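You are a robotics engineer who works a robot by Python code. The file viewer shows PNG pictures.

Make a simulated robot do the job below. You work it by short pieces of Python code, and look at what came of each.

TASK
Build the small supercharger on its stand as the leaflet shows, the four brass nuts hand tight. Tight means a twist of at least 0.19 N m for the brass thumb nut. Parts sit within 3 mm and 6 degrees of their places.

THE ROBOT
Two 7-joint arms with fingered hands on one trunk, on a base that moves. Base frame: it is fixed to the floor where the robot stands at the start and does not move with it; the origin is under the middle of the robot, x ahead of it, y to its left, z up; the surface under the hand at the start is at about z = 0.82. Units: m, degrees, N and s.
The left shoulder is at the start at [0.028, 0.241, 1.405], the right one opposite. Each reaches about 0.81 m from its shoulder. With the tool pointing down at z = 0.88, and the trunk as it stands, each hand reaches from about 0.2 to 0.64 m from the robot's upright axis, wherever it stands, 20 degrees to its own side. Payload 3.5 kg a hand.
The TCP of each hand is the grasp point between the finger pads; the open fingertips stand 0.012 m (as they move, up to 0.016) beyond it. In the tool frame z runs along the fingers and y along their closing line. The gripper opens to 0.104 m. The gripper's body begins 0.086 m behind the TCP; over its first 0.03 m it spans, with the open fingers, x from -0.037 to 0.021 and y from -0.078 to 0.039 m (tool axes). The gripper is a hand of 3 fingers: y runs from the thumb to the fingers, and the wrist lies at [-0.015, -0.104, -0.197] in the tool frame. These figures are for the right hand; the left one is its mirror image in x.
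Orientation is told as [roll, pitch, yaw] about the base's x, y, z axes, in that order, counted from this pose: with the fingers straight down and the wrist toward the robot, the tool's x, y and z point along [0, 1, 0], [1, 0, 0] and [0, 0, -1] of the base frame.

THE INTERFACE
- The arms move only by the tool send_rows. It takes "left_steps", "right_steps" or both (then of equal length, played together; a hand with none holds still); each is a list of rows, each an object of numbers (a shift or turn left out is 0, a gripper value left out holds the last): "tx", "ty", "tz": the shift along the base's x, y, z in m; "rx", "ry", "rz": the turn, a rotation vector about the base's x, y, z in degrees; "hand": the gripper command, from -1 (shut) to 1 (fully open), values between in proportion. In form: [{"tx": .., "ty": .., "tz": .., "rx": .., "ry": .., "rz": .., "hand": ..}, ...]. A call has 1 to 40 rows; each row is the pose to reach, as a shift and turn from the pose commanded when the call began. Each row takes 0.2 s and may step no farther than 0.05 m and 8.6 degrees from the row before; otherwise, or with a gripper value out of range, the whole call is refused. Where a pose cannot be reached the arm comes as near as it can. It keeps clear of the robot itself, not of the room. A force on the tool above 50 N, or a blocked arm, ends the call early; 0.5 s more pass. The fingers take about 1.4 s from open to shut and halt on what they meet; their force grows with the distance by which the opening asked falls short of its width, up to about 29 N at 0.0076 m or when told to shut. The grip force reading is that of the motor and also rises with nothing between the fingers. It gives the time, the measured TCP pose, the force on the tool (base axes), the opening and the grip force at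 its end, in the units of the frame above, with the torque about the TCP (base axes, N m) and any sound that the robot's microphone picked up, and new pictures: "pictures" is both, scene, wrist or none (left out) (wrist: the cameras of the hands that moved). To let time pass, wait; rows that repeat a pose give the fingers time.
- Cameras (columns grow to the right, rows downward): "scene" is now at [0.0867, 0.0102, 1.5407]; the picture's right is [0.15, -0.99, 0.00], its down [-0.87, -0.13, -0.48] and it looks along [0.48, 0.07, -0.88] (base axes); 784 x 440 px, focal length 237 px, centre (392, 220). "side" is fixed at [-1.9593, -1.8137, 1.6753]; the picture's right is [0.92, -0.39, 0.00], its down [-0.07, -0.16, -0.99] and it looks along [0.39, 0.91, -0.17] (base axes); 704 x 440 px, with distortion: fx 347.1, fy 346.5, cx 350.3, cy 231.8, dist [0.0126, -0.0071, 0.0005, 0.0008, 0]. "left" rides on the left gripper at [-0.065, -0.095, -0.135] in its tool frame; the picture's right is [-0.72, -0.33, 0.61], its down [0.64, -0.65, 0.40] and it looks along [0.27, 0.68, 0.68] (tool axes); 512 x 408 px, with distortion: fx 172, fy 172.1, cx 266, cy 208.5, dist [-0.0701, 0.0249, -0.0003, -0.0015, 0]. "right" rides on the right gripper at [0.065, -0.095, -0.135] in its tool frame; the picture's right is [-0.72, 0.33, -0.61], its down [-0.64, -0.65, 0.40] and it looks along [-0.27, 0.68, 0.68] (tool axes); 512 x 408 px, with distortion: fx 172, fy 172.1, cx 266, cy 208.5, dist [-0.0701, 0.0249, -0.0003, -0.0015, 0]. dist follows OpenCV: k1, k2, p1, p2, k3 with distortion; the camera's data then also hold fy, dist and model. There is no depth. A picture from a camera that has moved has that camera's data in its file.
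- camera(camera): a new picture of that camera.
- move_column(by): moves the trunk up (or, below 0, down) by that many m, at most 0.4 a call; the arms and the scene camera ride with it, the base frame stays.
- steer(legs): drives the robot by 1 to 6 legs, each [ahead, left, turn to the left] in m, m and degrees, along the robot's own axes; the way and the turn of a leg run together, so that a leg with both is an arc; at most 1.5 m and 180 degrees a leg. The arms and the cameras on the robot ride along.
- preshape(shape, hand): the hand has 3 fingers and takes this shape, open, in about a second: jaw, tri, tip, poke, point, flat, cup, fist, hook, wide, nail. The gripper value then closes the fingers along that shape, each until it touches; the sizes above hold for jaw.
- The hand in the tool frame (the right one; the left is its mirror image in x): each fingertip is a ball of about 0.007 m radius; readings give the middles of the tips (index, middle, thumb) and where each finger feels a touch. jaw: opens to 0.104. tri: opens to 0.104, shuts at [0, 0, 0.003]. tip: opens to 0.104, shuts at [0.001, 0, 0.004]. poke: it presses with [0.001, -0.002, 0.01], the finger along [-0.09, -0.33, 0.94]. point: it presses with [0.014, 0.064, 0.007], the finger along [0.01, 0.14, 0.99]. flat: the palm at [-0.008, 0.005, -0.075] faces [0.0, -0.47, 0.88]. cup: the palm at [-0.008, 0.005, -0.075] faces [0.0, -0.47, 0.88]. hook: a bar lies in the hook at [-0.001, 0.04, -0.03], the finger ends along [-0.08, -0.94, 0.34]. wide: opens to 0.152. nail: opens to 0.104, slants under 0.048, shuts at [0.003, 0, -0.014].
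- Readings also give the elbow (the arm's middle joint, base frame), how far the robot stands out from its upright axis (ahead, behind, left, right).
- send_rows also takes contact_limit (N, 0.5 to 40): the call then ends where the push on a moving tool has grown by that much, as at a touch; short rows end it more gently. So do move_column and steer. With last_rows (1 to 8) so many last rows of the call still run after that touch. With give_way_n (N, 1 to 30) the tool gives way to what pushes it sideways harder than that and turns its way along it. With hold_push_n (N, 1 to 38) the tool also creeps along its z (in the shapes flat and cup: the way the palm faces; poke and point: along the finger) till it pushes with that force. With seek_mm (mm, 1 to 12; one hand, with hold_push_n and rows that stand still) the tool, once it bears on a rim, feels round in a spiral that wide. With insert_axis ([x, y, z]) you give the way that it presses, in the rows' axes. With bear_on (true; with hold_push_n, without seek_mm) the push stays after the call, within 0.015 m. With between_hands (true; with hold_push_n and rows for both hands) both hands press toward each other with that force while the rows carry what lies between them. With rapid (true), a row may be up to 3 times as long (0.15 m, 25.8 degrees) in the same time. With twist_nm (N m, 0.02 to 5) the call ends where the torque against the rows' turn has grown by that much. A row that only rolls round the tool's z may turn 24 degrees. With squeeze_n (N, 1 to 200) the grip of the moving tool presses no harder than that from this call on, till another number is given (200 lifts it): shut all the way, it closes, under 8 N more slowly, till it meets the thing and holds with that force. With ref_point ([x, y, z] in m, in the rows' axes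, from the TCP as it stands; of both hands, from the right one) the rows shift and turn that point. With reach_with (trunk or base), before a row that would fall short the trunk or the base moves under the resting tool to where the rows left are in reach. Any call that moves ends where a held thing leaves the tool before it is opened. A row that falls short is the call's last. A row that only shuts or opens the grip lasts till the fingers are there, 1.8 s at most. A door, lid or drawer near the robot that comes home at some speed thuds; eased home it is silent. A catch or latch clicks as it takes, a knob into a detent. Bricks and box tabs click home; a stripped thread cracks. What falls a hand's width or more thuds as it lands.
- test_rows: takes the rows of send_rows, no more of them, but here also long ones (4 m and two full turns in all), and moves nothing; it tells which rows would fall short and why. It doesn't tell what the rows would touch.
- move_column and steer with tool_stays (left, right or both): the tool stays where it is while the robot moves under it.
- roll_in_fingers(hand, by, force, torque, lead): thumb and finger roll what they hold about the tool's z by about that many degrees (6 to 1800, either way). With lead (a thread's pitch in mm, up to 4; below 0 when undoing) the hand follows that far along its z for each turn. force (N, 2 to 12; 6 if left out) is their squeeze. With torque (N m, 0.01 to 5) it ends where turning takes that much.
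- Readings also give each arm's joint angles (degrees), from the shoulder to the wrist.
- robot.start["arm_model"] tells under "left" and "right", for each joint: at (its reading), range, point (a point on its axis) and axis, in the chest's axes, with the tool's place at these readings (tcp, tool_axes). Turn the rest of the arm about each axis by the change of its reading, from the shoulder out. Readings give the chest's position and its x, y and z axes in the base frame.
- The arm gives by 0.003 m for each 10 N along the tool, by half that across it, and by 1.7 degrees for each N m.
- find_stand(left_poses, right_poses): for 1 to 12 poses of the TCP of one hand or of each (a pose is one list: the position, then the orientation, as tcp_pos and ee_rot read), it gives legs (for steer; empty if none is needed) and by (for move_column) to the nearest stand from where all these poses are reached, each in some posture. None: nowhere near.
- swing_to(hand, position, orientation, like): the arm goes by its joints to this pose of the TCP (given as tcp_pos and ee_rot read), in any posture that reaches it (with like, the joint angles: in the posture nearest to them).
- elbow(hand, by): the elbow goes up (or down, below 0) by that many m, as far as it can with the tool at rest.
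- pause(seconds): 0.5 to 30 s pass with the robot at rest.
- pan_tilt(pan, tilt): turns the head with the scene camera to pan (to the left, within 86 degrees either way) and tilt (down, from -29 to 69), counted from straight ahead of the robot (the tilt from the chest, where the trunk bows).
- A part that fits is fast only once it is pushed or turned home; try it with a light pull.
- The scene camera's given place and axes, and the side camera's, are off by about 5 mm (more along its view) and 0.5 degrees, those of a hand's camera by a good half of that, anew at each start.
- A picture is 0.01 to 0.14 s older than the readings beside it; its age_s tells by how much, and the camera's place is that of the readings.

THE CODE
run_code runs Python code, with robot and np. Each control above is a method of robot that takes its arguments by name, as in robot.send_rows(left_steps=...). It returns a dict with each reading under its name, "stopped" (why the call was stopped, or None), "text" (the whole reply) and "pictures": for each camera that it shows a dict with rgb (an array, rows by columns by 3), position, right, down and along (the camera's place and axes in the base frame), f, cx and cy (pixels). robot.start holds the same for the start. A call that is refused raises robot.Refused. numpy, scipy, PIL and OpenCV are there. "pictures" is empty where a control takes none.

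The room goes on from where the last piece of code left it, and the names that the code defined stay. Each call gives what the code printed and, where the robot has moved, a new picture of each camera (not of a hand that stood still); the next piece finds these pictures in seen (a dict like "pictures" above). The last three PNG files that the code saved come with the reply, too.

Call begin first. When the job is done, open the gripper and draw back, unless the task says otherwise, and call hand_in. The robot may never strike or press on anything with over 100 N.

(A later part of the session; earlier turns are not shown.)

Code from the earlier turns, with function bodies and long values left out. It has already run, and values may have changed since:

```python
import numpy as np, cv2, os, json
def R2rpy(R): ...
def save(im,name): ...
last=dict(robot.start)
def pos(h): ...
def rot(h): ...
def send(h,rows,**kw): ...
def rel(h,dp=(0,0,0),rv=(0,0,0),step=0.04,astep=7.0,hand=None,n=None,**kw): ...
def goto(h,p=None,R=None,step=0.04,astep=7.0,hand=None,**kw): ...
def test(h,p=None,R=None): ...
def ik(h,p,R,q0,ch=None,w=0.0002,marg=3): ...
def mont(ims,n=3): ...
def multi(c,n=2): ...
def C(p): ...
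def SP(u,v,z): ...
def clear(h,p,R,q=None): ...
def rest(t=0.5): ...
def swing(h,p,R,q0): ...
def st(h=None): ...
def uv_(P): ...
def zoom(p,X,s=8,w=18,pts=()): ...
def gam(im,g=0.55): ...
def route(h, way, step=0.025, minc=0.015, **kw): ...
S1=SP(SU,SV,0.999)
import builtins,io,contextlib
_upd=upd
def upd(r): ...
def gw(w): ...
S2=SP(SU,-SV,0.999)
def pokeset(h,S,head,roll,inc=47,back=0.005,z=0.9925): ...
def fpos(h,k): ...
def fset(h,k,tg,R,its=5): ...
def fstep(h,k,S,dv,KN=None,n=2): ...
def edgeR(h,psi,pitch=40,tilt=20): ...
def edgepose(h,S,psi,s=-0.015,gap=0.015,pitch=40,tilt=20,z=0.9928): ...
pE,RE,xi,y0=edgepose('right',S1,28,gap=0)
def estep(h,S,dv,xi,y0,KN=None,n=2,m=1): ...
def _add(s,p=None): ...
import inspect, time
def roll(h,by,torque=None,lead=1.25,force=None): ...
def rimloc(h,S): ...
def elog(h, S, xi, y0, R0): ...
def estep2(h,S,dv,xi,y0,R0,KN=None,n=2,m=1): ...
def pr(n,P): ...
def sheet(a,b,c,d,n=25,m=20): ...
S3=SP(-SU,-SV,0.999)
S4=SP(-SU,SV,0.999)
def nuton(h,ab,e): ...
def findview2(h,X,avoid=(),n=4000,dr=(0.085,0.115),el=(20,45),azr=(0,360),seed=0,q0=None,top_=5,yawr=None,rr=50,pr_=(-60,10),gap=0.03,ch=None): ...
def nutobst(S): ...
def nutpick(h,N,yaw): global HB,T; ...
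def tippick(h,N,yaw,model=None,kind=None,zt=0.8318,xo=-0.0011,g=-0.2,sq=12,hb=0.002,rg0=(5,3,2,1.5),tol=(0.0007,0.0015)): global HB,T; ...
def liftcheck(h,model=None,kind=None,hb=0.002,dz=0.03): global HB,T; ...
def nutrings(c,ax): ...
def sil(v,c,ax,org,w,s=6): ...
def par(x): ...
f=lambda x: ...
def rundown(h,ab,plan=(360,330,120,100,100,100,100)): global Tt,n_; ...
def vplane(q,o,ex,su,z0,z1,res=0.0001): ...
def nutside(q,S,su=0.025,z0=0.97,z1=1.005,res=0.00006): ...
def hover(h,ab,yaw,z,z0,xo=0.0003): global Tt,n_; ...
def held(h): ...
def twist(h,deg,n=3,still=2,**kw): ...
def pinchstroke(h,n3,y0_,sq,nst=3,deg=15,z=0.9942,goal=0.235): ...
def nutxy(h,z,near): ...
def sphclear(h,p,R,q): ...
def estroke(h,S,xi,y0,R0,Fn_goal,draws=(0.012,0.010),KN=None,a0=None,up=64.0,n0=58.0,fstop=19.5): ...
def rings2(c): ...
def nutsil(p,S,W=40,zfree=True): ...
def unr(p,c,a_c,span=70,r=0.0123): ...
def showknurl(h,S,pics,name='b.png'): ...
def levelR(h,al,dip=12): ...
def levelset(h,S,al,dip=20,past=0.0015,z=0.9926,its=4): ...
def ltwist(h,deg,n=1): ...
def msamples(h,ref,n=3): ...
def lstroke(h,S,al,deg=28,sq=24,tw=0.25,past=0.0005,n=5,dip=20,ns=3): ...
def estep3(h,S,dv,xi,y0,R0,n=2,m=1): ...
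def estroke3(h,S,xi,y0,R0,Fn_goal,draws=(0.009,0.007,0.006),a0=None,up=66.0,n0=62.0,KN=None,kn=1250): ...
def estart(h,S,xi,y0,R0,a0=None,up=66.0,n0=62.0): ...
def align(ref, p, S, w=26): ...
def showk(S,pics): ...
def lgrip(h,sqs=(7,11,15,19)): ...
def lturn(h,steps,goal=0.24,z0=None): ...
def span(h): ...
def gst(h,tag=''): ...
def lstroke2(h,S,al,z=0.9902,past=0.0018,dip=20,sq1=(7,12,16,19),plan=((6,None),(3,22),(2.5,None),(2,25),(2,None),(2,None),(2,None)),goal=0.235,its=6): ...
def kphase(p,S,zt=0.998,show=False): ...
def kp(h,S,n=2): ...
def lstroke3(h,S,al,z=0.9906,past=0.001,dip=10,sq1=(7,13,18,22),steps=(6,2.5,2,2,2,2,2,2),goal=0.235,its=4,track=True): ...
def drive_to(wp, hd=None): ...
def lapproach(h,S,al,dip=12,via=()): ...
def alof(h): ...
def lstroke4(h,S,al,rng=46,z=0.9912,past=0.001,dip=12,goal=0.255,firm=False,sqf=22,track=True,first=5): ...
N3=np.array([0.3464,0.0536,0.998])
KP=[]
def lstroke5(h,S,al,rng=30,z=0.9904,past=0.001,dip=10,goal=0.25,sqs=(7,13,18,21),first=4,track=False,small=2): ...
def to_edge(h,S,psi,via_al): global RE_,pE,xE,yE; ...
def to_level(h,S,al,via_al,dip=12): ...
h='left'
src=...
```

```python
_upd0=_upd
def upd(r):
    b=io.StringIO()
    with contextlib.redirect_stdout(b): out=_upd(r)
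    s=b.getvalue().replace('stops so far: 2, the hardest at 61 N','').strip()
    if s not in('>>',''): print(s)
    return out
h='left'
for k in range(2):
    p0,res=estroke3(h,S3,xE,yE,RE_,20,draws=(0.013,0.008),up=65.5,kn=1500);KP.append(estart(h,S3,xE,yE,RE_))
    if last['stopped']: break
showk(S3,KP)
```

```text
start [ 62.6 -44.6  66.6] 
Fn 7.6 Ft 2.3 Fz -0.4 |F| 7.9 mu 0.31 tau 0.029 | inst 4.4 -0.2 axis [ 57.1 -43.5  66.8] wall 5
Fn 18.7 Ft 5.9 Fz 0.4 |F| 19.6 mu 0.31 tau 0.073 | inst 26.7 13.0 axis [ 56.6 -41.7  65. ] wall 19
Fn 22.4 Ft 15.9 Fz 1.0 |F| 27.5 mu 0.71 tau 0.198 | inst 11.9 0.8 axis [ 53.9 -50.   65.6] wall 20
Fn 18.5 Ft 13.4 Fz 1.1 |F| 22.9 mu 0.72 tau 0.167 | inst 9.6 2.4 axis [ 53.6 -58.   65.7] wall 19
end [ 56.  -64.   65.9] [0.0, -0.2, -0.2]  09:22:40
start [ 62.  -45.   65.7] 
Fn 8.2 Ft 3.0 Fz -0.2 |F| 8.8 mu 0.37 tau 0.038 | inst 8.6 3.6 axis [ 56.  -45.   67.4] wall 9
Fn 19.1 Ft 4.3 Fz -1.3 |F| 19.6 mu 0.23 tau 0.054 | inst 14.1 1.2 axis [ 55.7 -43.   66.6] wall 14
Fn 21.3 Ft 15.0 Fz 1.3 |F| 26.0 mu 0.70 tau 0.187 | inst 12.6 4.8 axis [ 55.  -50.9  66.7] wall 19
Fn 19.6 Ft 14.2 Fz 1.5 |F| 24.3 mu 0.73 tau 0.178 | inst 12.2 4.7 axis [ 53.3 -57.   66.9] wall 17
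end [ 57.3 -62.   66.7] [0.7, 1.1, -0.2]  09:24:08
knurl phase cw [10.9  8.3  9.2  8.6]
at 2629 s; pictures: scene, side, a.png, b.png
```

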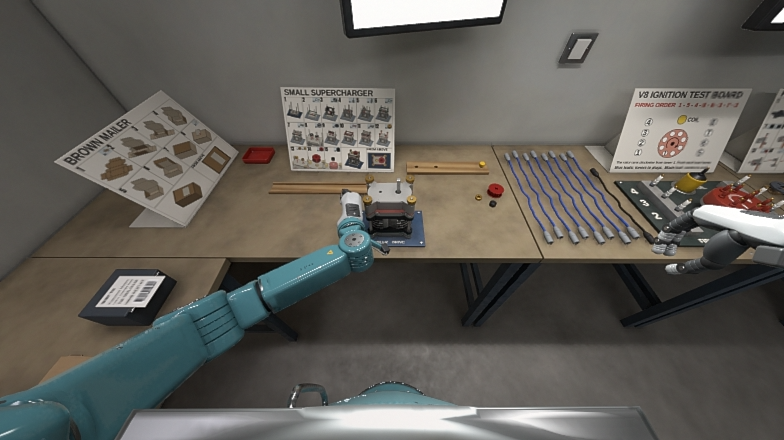

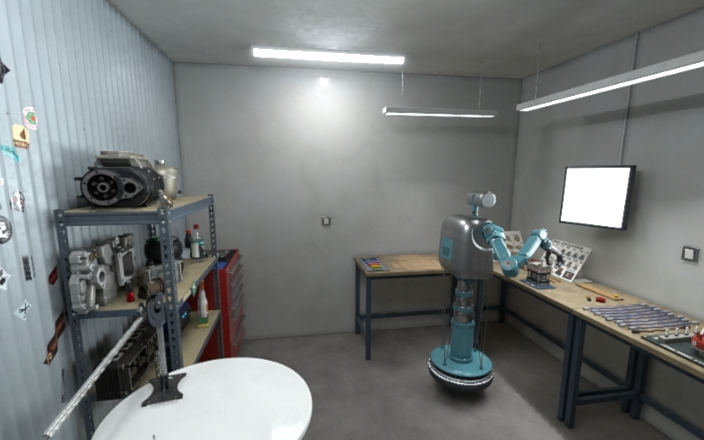

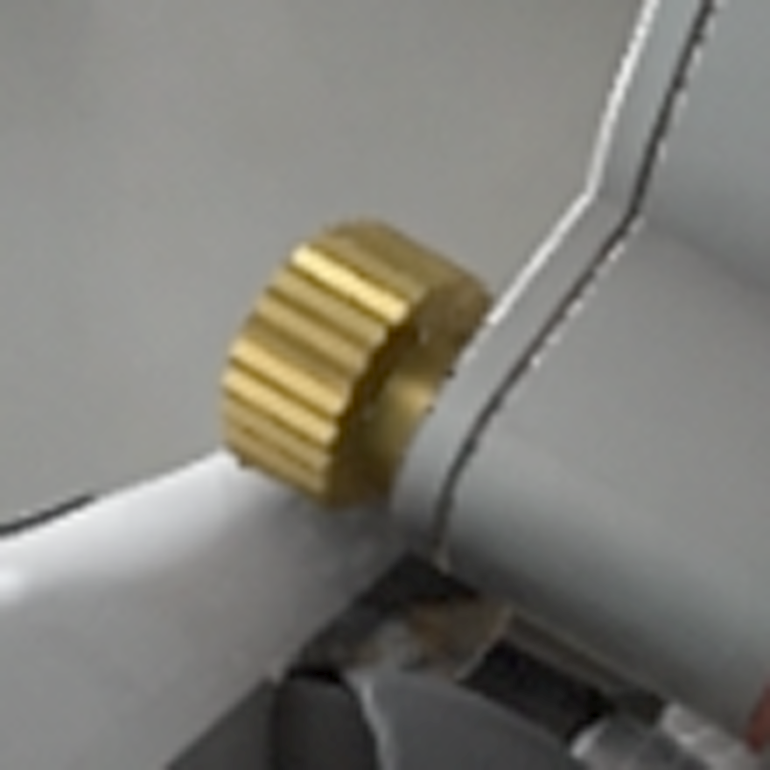

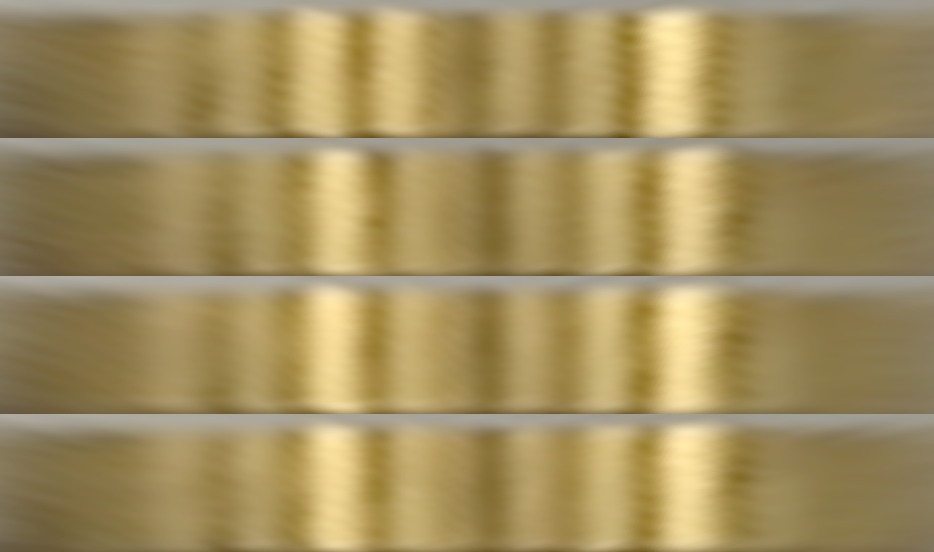

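```python
import inspect
print(pos('left'), pos('right'))
print(S1,S2,S3,S4)
```

```text
[0.3905 0.1164 0.9274] [-0.0068 -0.3957  1.1038]
[ 0.4016 -0.0786  0.999 ] [ 0.3191 -0.059   0.999 ] [0.3459 0.0539 0.999 ] [0.4284 0.0343 0.999 ]
at 2629 s; pictures: none, as the robot has not moved
```

```python
print(pE,xE,yE, elog('left',S3,xE,yE,RE_))
KP=[estart('left',S3,xE,yE,RE_,up=65.5)]
p0,res=estroke3('left',S3,xE,yE,RE_,24.5,draws=(0.013,0.008),up=65.5,kn=1500)
print(res)
KP.append(estart('left',S3,xE,yE,RE_,up=65.5));showk(S3,KP)
```

```text
[0.3909 0.1577 0.9305] [-0. -1. -0.] [1. 0. 0.] [ 62.4601 -44.7207  65.6048]
start [ 62.5 -44.7  65.6] 
Fn 8.3 Ft 2.0 Fz -1.1 |F| 8.6 mu 0.24 tau 0.025 | inst 3.9 1.2 axis [ 56.4 -44.8  64.7] wall 6
Fn 22.9 Ft 6.6 Fz 0.1 |F| 23.8 mu 0.29 tau 0.083 | inst 19.3 5.1 axis [ 56.1 -42.2  66.4] wall 15
Fn 25.5 Ft 18.3 Fz 1.8 |F| 31.4 mu 0.72 tau 0.229 | inst 21.4 10.1 axis [ 54.4 -50.9  65.6] wall 18
Fn 23.9 Ft 17.1 Fz 1.8 |F| 29.5 mu 0.72 tau 0.214 | inst 19.1 10.8 axis [ 53.7 -58.2  65.1] wall 21
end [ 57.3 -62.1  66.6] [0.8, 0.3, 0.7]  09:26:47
[(np.float64(25.451294672504215), np.float64(18.293430500957403)), (np.float64(23.892178404363616), np.float64(17.128488289807155))]
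knurl phase cw [9.1 9.3]
at 2638 s; pictures: scene, side, a.png, b.png
```

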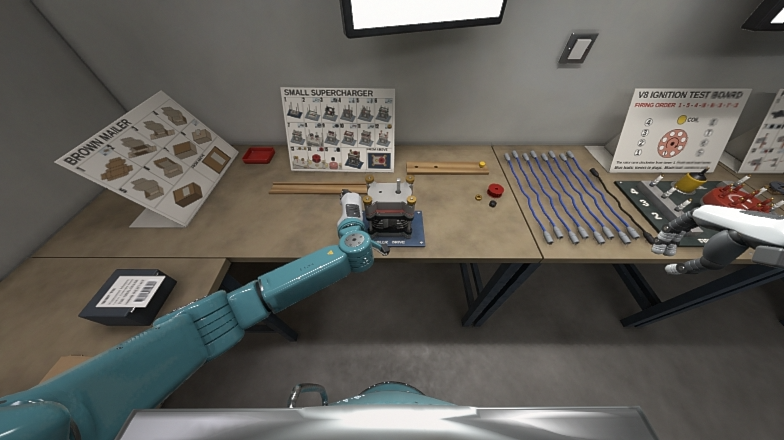

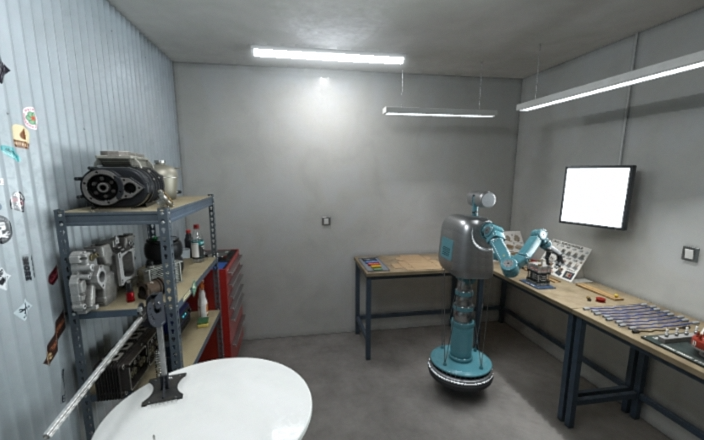

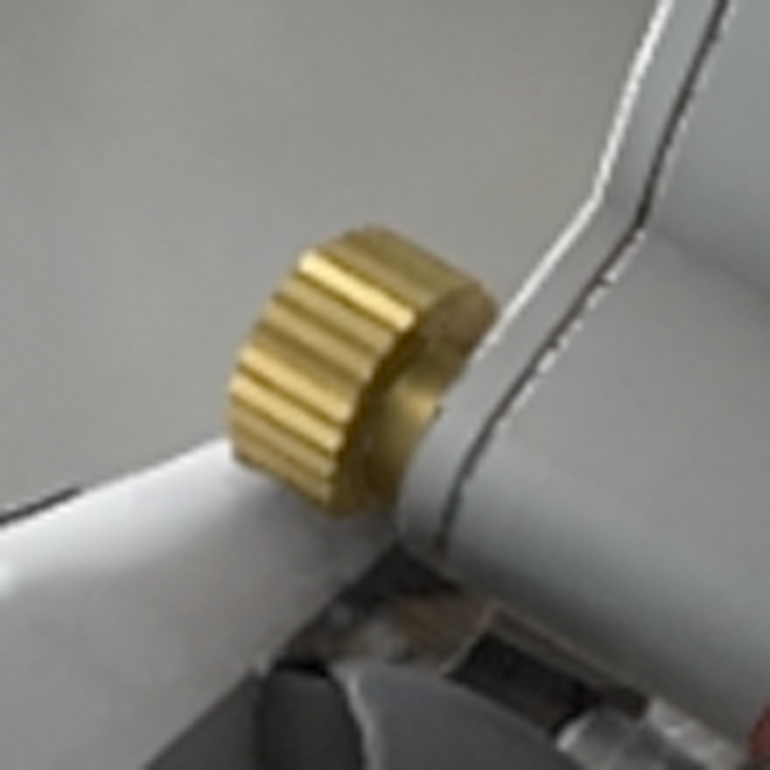

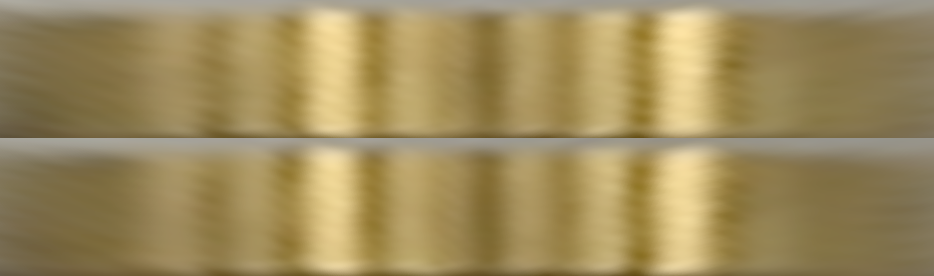

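```python
h='left'
rel(h,-xE*0.045-yE*0.035,step=0.02)
rel(h,-xE*0.06-yE*0.05+[0,0,0.05],step=0.03)
st(h)
p_,R_,x_,y_=edgepose('right',S2,-27,s=-0.015,gap=0.05)
print(p_,R2rpy(R_),x_,y_)
q,e=ik('right',p_,R_,last['right_joint angles']);print(q,e,clear('right',p_,R_,q))
p2=p_+x_*0.05
q,e=ik('right',p2,R_,q);print(q,e,clear('right',p2,R_,q),sphclear('right',p2,R_,q))
for da in (-0.02,0.02):
    p3=p2+y_*da;q,e=ik('right',p3,R_,q);print(da,q,e,sphclear('right',p3,R_,q))
print(last['right_joint angles'],pos('right'),R2rpy(rot('right')))
```

```text
left [0.3051, 0.2221, 0.9732] [25.5, -37.1, -16.0] F [0.1, 0.3, -0.5] Fm None M [0.0, 0.02, 0.0] w 0.0221 g 0.0 touch None q [30, 38, -65, 120, -38, -86, 64] stop None
[ 0.3271 -0.18    0.9295] [-25.4138 -37.1586 -10.9871] [0.454 0.891 0.   ] [ 0.891 -0.454  0.   ]
[ 22.656    7.0079 -35.3328  86.2698 -53.7679 -56.5807  51.9422] 1.2198675768736748e-06 {'studs': (0.054, 4), 'leaf': (0.333, 0), 'drive': (0.096, 4), 'wall': (0.471, 2), 'mailer': (0.744, 9), 'stack': (0.045, 4), 'box': (0.626, 9), 'nuts': (0.042, 4)}
[ 26.9567   0.1863 -38.1856  77.6925 -57.8829 -58.4349  54.9415] 1.7036609968228161e-06 {'studs': (0.006, 4), 'leaf': (0.305, 0), 'drive': (0.047, 4), 'wall': (0.459, 2), 'mailer': (0.695, 9), 'stack': (0.003, 4), 'box': (0.579, 9), 'nuts': (-0.006, 4)} [ 32  35  23  15  -6  11  12  42  80  67  68  84 132]
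-0.02 [ 23.9955   0.5889 -39.1126  82.0365 -58.7062 -60.3926  53.9167] 2.881458784531679e-08 [ 27  28  17  18  -9  25  28  60 100  86  88 103 149]
0.02 [ 30.0827  -0.2752 -37.4206  72.892  -57.2928 -56.3823  56.2735] 7.115460266902502e-08 [ 38  37  22  20   7   2  -3  24  61  48  48  65 115]
[-16.3, 52.0, 50.9, 137.5, 59.6, -99.2, 25.4] [-0.0072 -0.3973  1.1015] [ -0.1   0.  -27.2]
at 2640 s; pictures: scene, left, side
```

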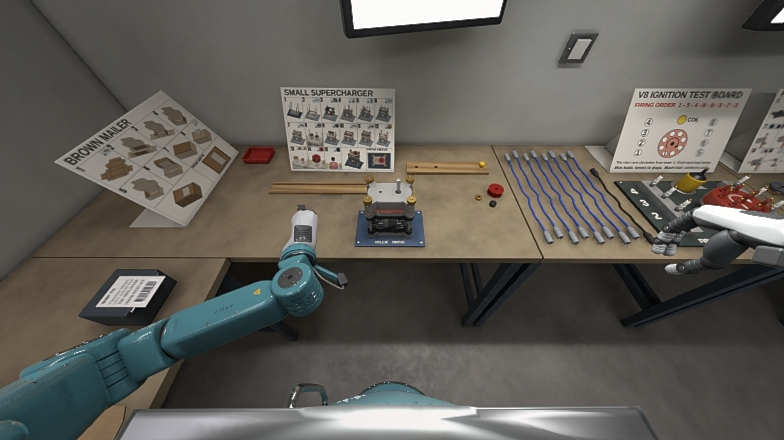

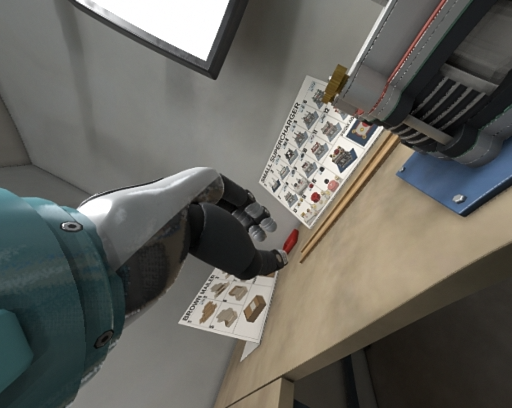

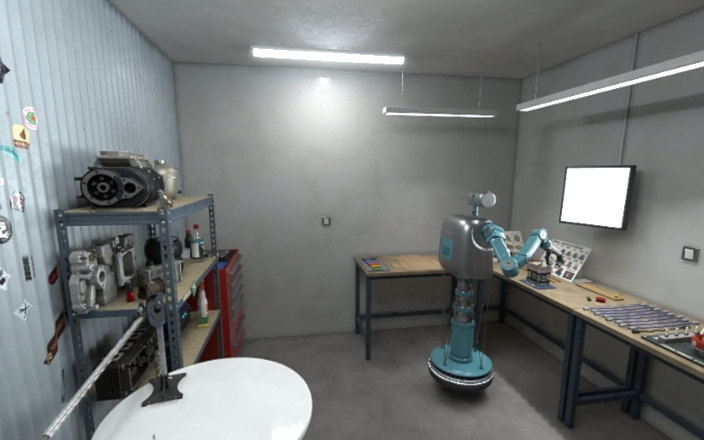

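```python
h='right'
pE,RE_,xE,yE=edgepose(h,S2,-27,s=-0.015,gap=0.05)
via=pE-yE*0.08-xE*0.03+[0,0,0.05]
print(via,uv_(via))
q,e=ik(h,via,RE_,np.array([22.6,7,-35,86,-54,-56,52.]));print(q,e,clear(h,via,RE_,q))
q,e=ik(h,via,RE_,np.array(last['right_joint angles']));print(q,e,clear(h,via,RE_,q))
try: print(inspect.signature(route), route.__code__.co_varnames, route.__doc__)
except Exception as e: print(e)
print(test(h,via,RE_) if 'test' in globals() else '')
```

```text
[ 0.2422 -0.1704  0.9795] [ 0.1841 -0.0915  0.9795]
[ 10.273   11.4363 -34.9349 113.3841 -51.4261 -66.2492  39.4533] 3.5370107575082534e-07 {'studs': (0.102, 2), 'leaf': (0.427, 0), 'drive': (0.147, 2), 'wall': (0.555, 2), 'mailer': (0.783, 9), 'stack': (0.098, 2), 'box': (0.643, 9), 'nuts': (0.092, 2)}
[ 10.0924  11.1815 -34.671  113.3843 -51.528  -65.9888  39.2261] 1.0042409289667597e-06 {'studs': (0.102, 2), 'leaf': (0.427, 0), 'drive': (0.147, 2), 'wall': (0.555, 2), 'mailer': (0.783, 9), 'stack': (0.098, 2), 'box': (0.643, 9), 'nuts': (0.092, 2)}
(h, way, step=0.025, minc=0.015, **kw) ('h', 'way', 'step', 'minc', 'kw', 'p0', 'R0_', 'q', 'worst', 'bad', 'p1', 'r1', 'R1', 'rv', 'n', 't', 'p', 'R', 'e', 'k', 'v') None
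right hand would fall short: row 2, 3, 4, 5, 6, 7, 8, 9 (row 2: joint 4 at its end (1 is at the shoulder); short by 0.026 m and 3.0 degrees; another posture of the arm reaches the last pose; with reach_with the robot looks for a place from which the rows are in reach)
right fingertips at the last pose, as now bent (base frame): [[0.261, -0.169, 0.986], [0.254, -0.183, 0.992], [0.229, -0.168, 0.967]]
at 2640 s; pictures: scene, side
```

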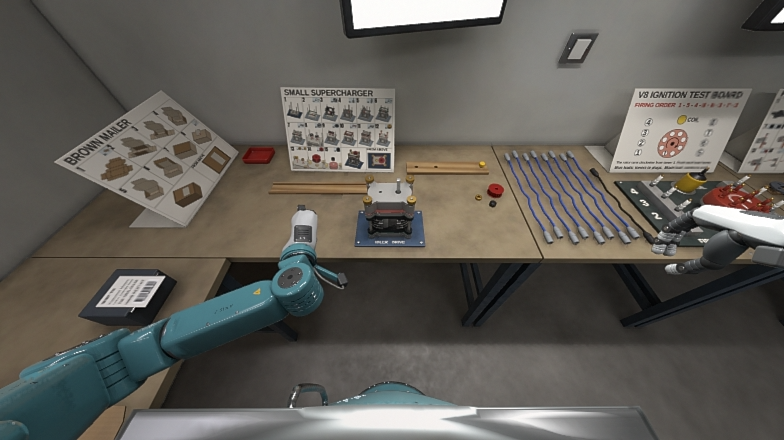

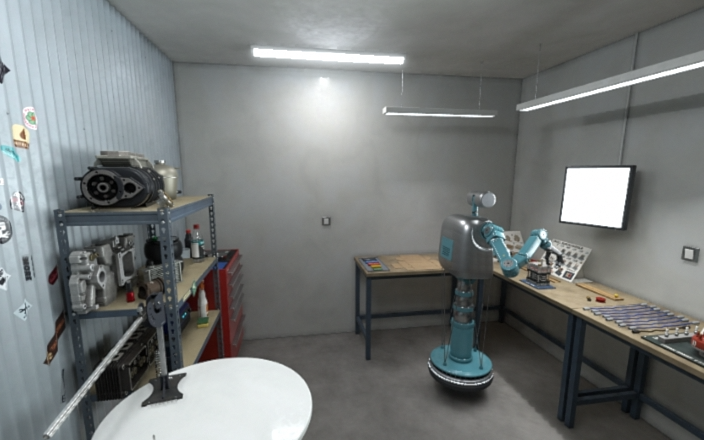

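```python
v0=SP(0.25,-0.17,1.02)
swing(h,v0,RE_,[10,11,-35,113,-51,-66,39])
ok=route(h,[(via,RE_),(pE,RE_)],step=0.03,minc=0.02);print(ok);st(h)
if ok: goto(h,pE+xE*0.028,RE_,step=0.016)
st(h);print(elog(h,S2,xE,yE,RE_))
pc=multi(h,3)
save(gam(zoom(C(pc),np.r_[S2[:2],0.99],s=7,w=55),0.7),'a.png')
```

```text
[ -3.3405  23.7038 -28.5597 137.1772 -45.4692 -70.6126  34.5555] 1.6323021066540267e-07
right [0.1508, -0.2158, 1.0184] [-25.3, -37.1, -11.2] F [0.3, 0.1, -0.7] Fm None M [0.0, -0.01, 0.0] w 0.022 g 0.1 touch None q [5, 34, -39, 137, -44, -80, 45] stop None
worst (0.042, 'nuts', 4, array([ 0.327, -0.18 ,  0.93 ]))
True
right [0.3285, -0.1794, 0.9295] [-25.7, -37.1, -10.8] F [-0.5, -0.3, 0.1] Fm None M [0.0, 0.0, -0.01] w 0.022 g 0.0 touch None q [27, 12, -44, 86, -49, -63, 57] stop None
goto err [ 0.0029  0.0012 -0.0015] [ 0.1 -0.1 -0.1]
right [0.3369, -0.1562, 0.931] [-25.6, -37.1, -10.8] F [0.9, -0.1, -0.2] Fm None M [-0.01, 0.01, -0.01] w 0.022 g 0.0 touch None q [29, 8, -45, 83, -51, -64, 58] stop None
[ 78.4318 -59.9395  62.2019]
at 2646 s; pictures: scene, right, side, a.png
```

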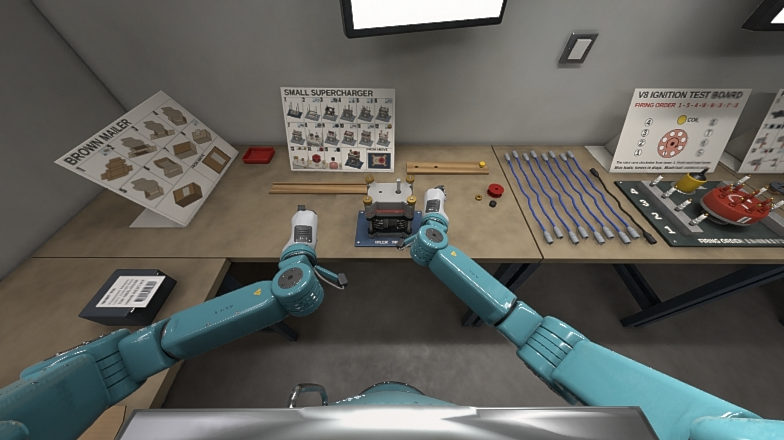

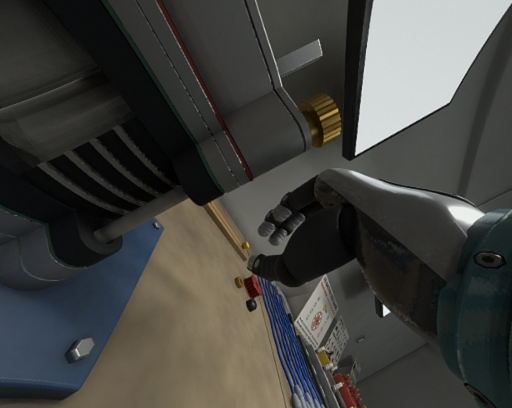

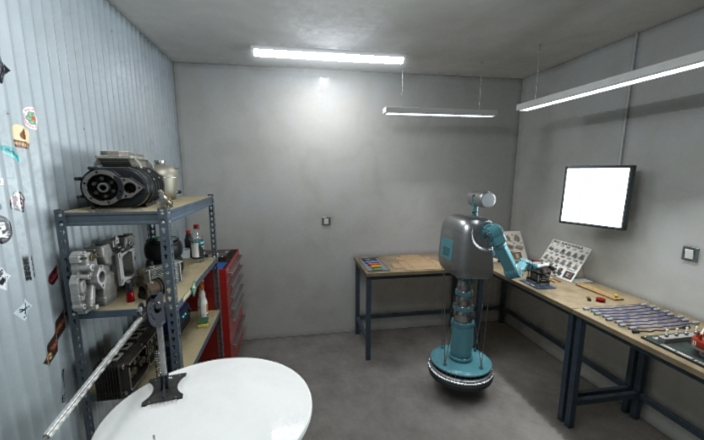

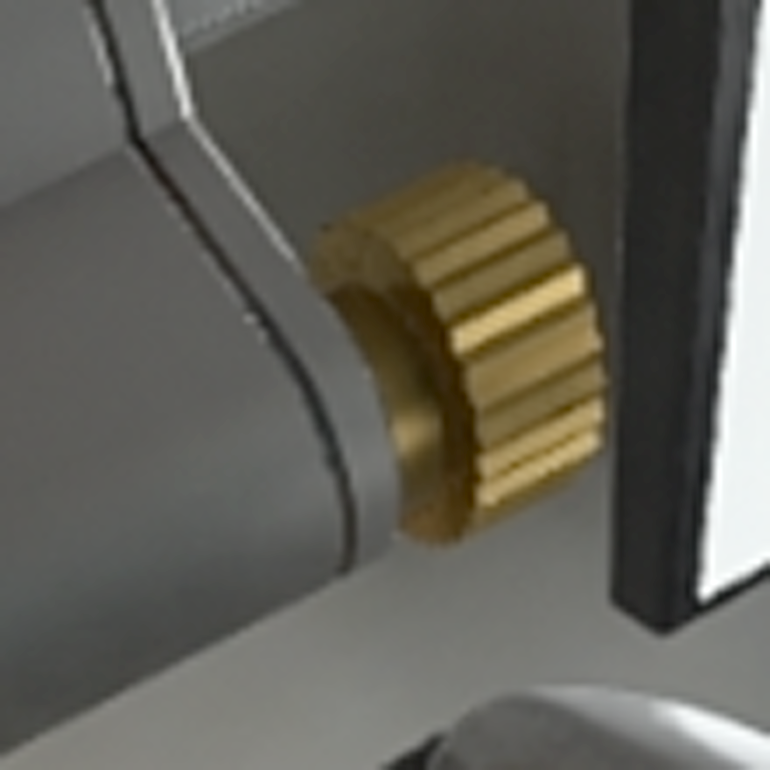

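```python
KP=[estart(h,S2,xE,yE,RE_,up=65.5)]
p0,res=estroke3(h,S2,xE,yE,RE_,12,draws=(0.012,0.009),up=65.5,kn=1500)
KP.append(estart(h,S2,xE,yE,RE_,up=65.5));showk(S2,KP)
save(mont([gam(zoom(C(p),np.r_[S2[:2],0.99],s=6,w=55),0.7) for p in KP]),'c.png')
```

```text
start [ 62.7 -68.8  66.1] 
Fn 4.9 Ft -1.2 Fz 0.1 |F| 5.0 mu -0.24 tau -0.014 | inst 4.8 -1.2 axis [ 53.6 -66.8  67.9] wall 8
Fn 10.0 Ft -0.8 Fz 0.7 |F| 10.0 mu -0.08 tau -0.010 | inst 10.3 -0.3 axis [ 53.3 -66.5  66.5] wall 15
Fn 12.8 Ft 1.2 Fz 0.2 |F| 12.9 mu 0.09 tau 0.014 | inst 19.1 -0.3 axis [ 54.5 -55.9  66.1] wall 12
Fn 11.9 Ft 6.4 Fz 0.5 |F| 13.5 mu 0.53 tau 0.080 | inst 11.6 5.3 axis [ 55.1 -50.2  67. ] wall 12
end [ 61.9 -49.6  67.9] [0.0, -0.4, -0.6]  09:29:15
knurl phase cw [ 2.9 10.6]
at 2654 s; pictures: scene, right, side, a.png, b.png, c.png
```

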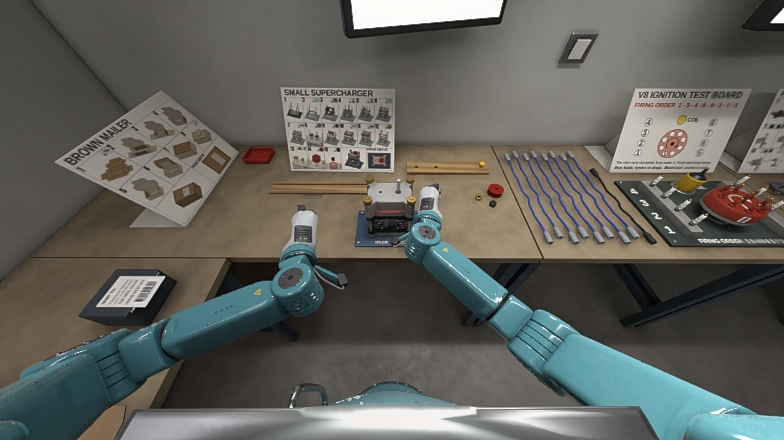

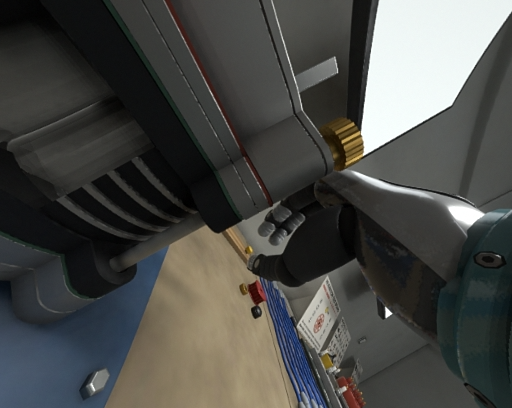

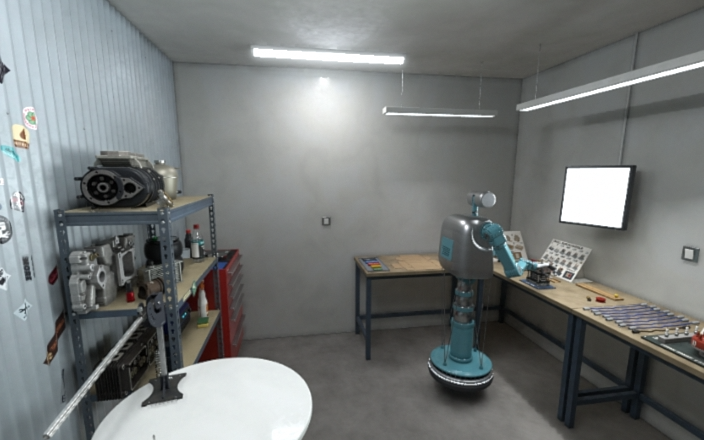

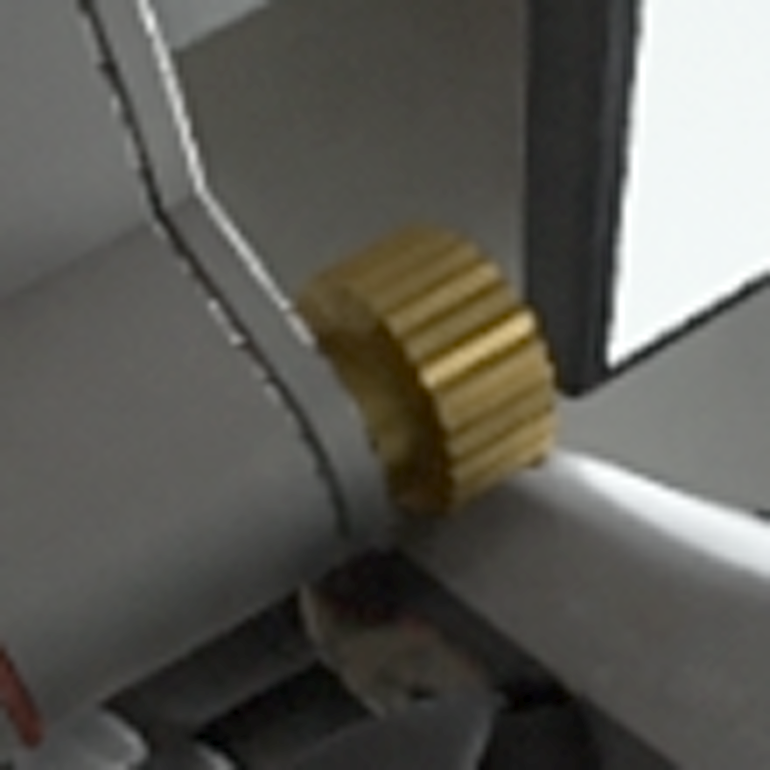

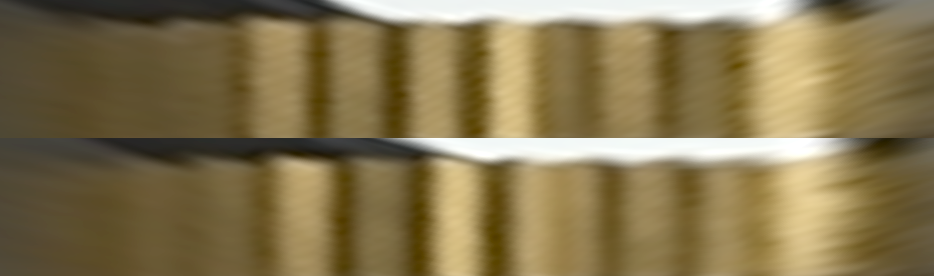

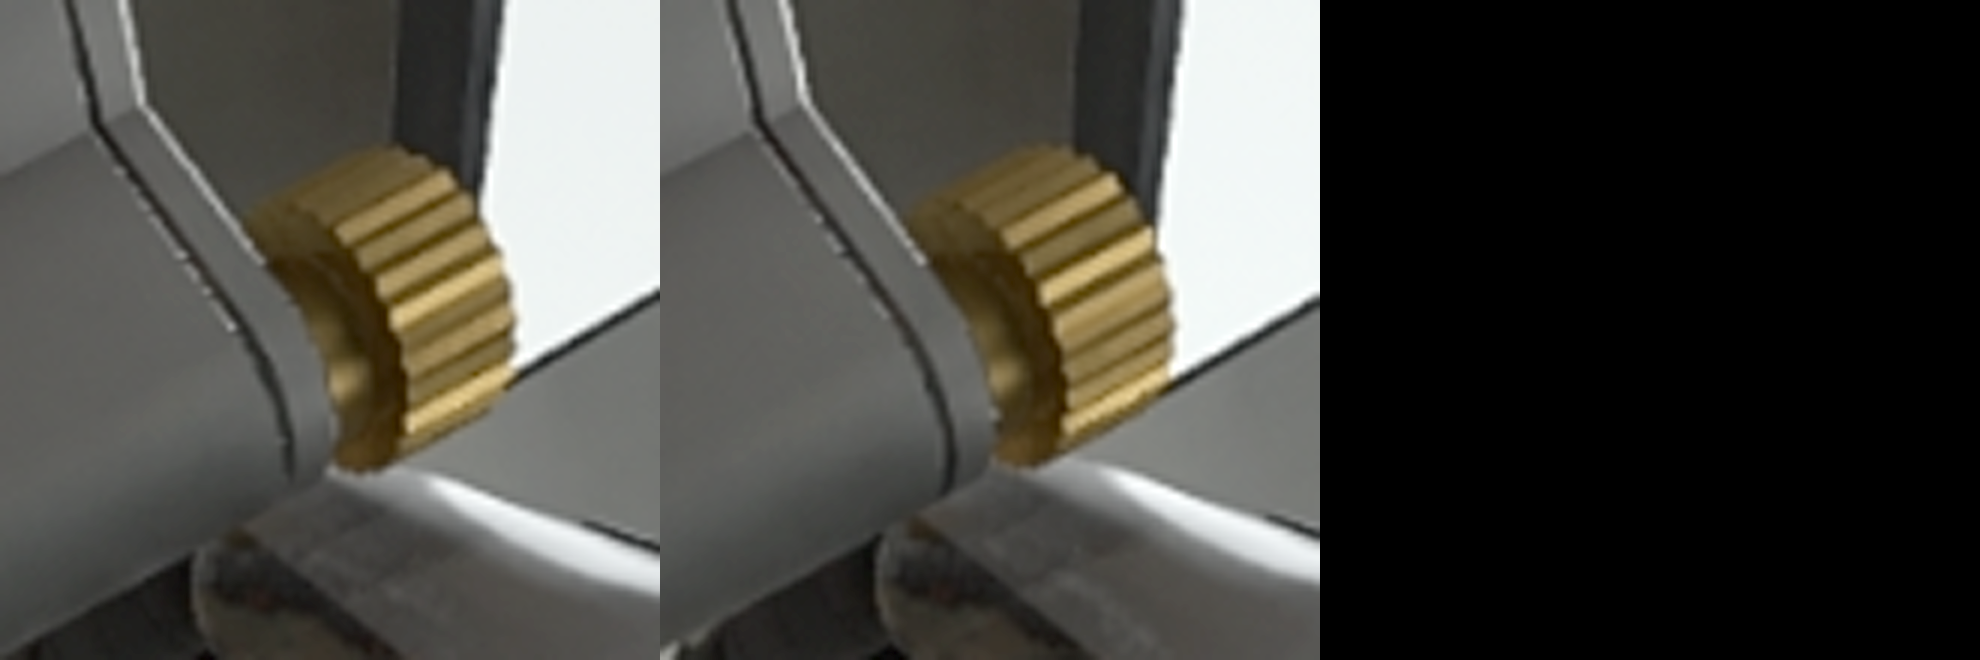

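```python
p0,res=estroke3(h,S2,xE,yE,RE_,24,draws=(0.013,0.009),up=65.5,kn=1500)
KP.append(estart(h,S2,xE,yE,RE_,up=65.5));showk(S2,KP)
```

```text
start [ 62.7 -67.2  65. ] 
Fn 2.3 Ft -0.2 Fz -0.6 |F| 2.4 mu -0.09 tau -0.003 | inst 2.3 -1.1 axis [ 53.2 -65.5  65.5] wall 4
Fn 18.9 Ft -1.8 Fz 1.0 |F| 19.0 mu -0.10 tau -0.023 | inst 19.4 -1.7 axis [ 52.2 -65.2  63.9] wall 9
Fn 23.1 Ft -1.8 Fz -0.1 |F| 23.1 mu -0.08 tau -0.022 | inst 24.1 -1.4 axis [ 52.  -66.4  64.7] wall 8
Fn 22.6 Ft 10.0 Fz -1.0 |F| 24.7 mu 0.44 tau 0.125 | inst 21.5 7.3 axis [ 53.5 -58.5  63.4] wall 8
Fn 24.7 Ft 10.9 Fz 0.2 |F| 27.1 mu 0.44 tau 0.137 | inst 24.3 10.4 axis [ 53.9 -51.6  63.5] wall 8
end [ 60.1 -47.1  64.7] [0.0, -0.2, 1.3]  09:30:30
knurl phase cw [ 2.9 10.6  0.1]
at 2661 s; pictures: scene, side, a.png, b.png
```

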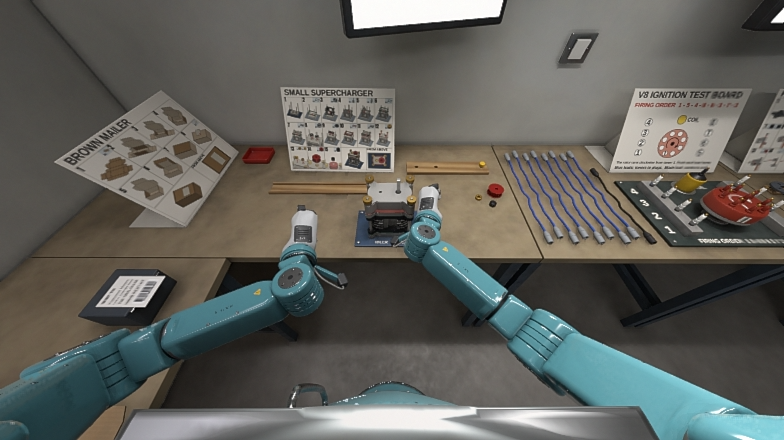

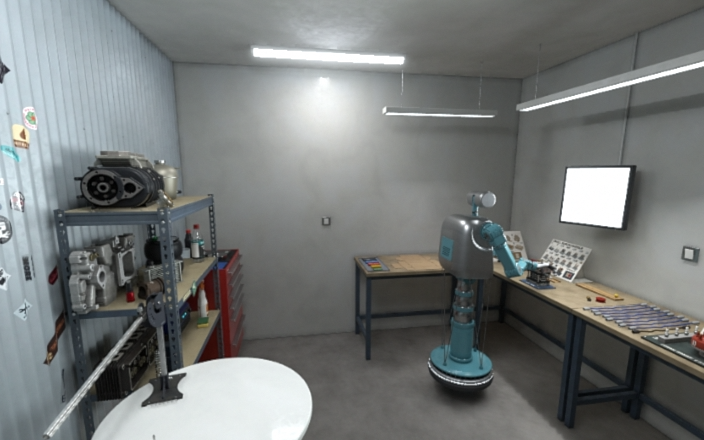

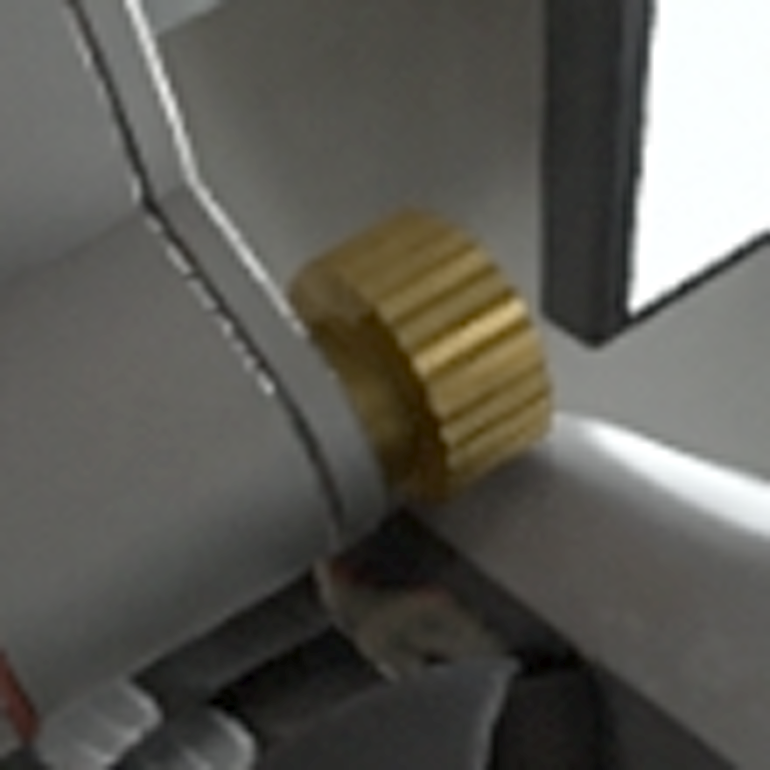

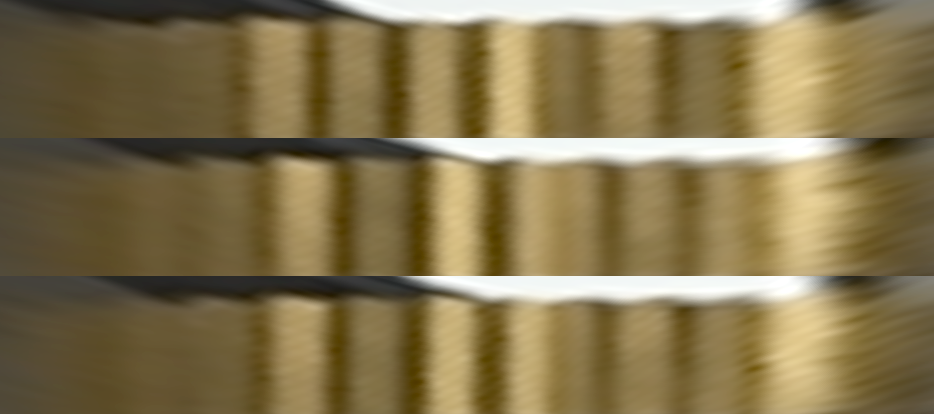

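```python
p0,res=estroke3(h,S2,xE,yE,RE_,29,draws=(0.014,0.009),up=66.5,kn=1500,a0=-70.)
KP.append(estart(h,S2,xE,yE,RE_,up=65.5));showk(S2,KP)
```

```text
start [ 61.7 -70.1  65.1] 
Fn 3.0 Ft -0.1 Fz 0.3 |F| 3.1 mu -0.03 tau -0.001 | inst 1.8 -0.6 axis [ 52.4 -69.2  65.7] wall 6
Fn 18.0 Ft -1.5 Fz -0.3 |F| 18.1 mu -0.08 tau -0.018 | inst 18.7 -1.4 axis [ 50.9 -68.4  65.2] wall 11
Fn 27.7 Ft -1.7 Fz 1.0 |F| 27.7 mu -0.06 tau -0.021 | inst 27.6 -1.3 axis [ 52.4 -68.8  65.9] wall 8
Fn 28.0 Ft 12.1 Fz 0.9 |F| 30.5 mu 0.43 tau 0.151 | inst 27.7 9.8 axis [ 51.8 -62.8  65.7] wall 8
Fn 28.3 Ft 11.6 Fz 0.3 |F| 30.5 mu 0.41 tau 0.145 | inst 28.0 11.7 axis [ 54.2 -55.   65.8] wall 7
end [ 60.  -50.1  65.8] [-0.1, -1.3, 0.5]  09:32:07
knurl phase cw [ 2.9 10.6  0.1 11.2]
at 2669 s; pictures: scene, side, a.png, b.png
```

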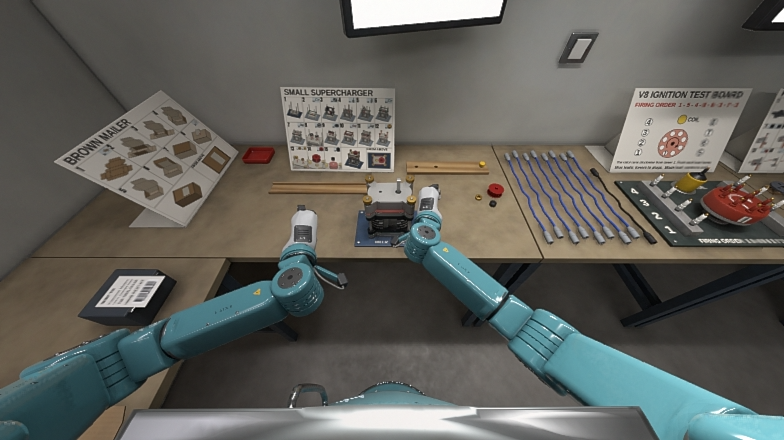

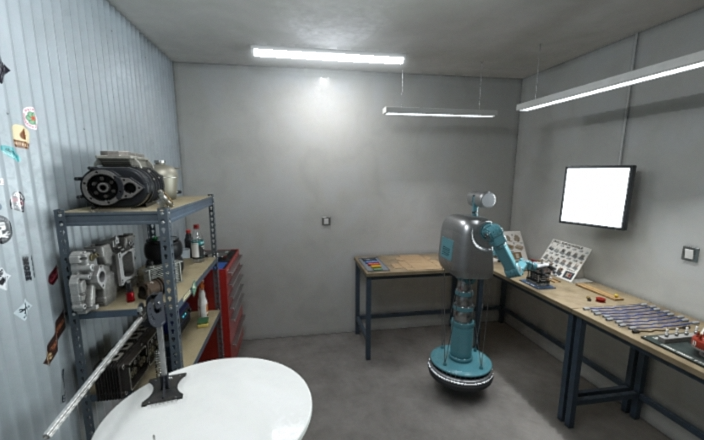

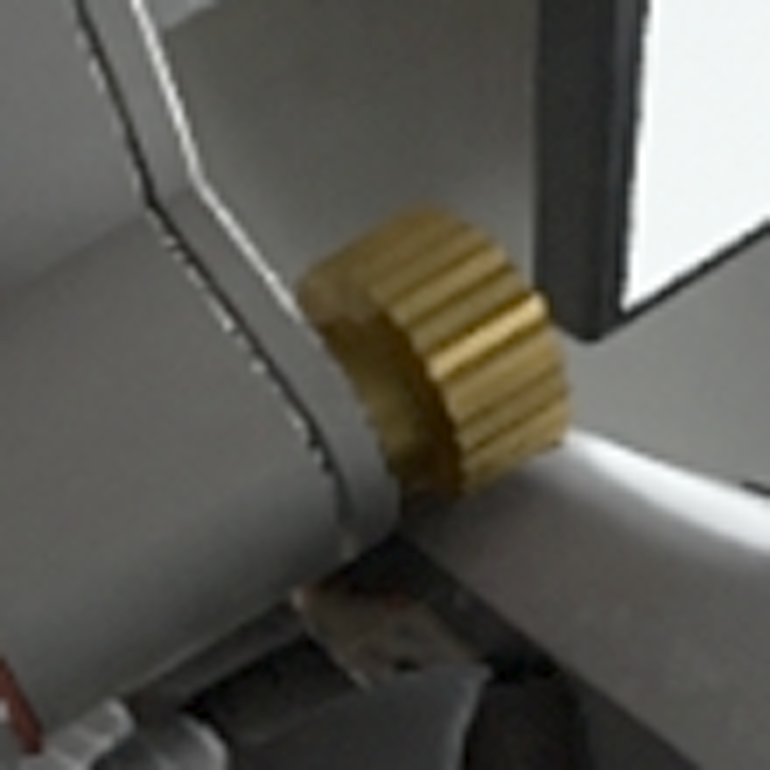

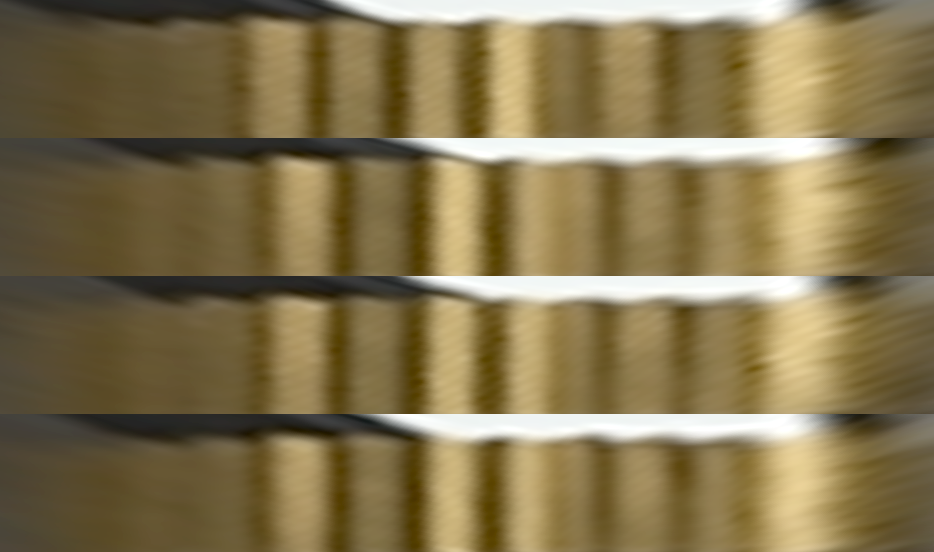

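```python
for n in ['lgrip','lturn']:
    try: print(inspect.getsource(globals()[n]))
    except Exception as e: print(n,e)
h='right'
ok=to_level(h,S2,40,15,dip=10);print(ok);st(h)
N2=lapproach(h,S2,40,dip=10);print(N2)
R=levelR(h,40,10)
for al in (40,25,10):
    R=levelR(h,al,10);p=np.r_[S2[:2],0.9904]-R[:,2]*0.002
    q,e=ik(h,p,R,last['right_joint angles']);print(al,q.round(0),e,sphclear(h,p,R,q))
```

```text
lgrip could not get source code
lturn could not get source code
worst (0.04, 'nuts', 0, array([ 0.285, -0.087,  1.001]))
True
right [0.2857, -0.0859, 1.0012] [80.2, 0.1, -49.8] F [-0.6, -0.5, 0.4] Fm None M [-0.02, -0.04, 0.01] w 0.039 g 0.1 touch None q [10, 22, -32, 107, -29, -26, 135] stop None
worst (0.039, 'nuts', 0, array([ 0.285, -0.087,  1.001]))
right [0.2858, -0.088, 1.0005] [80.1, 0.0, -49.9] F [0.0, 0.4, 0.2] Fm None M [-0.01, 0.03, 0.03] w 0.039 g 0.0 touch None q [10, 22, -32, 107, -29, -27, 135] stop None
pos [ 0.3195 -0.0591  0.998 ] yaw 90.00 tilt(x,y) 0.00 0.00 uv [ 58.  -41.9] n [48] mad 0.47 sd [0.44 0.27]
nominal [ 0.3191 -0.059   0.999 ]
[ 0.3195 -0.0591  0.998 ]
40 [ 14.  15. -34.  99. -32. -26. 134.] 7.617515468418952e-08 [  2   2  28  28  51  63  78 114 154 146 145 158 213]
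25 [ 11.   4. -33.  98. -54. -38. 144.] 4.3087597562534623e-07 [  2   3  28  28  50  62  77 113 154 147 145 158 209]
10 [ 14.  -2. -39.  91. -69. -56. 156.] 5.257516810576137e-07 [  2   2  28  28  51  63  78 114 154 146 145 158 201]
at 2678 s; pictures: scene, right, side, a.png
```

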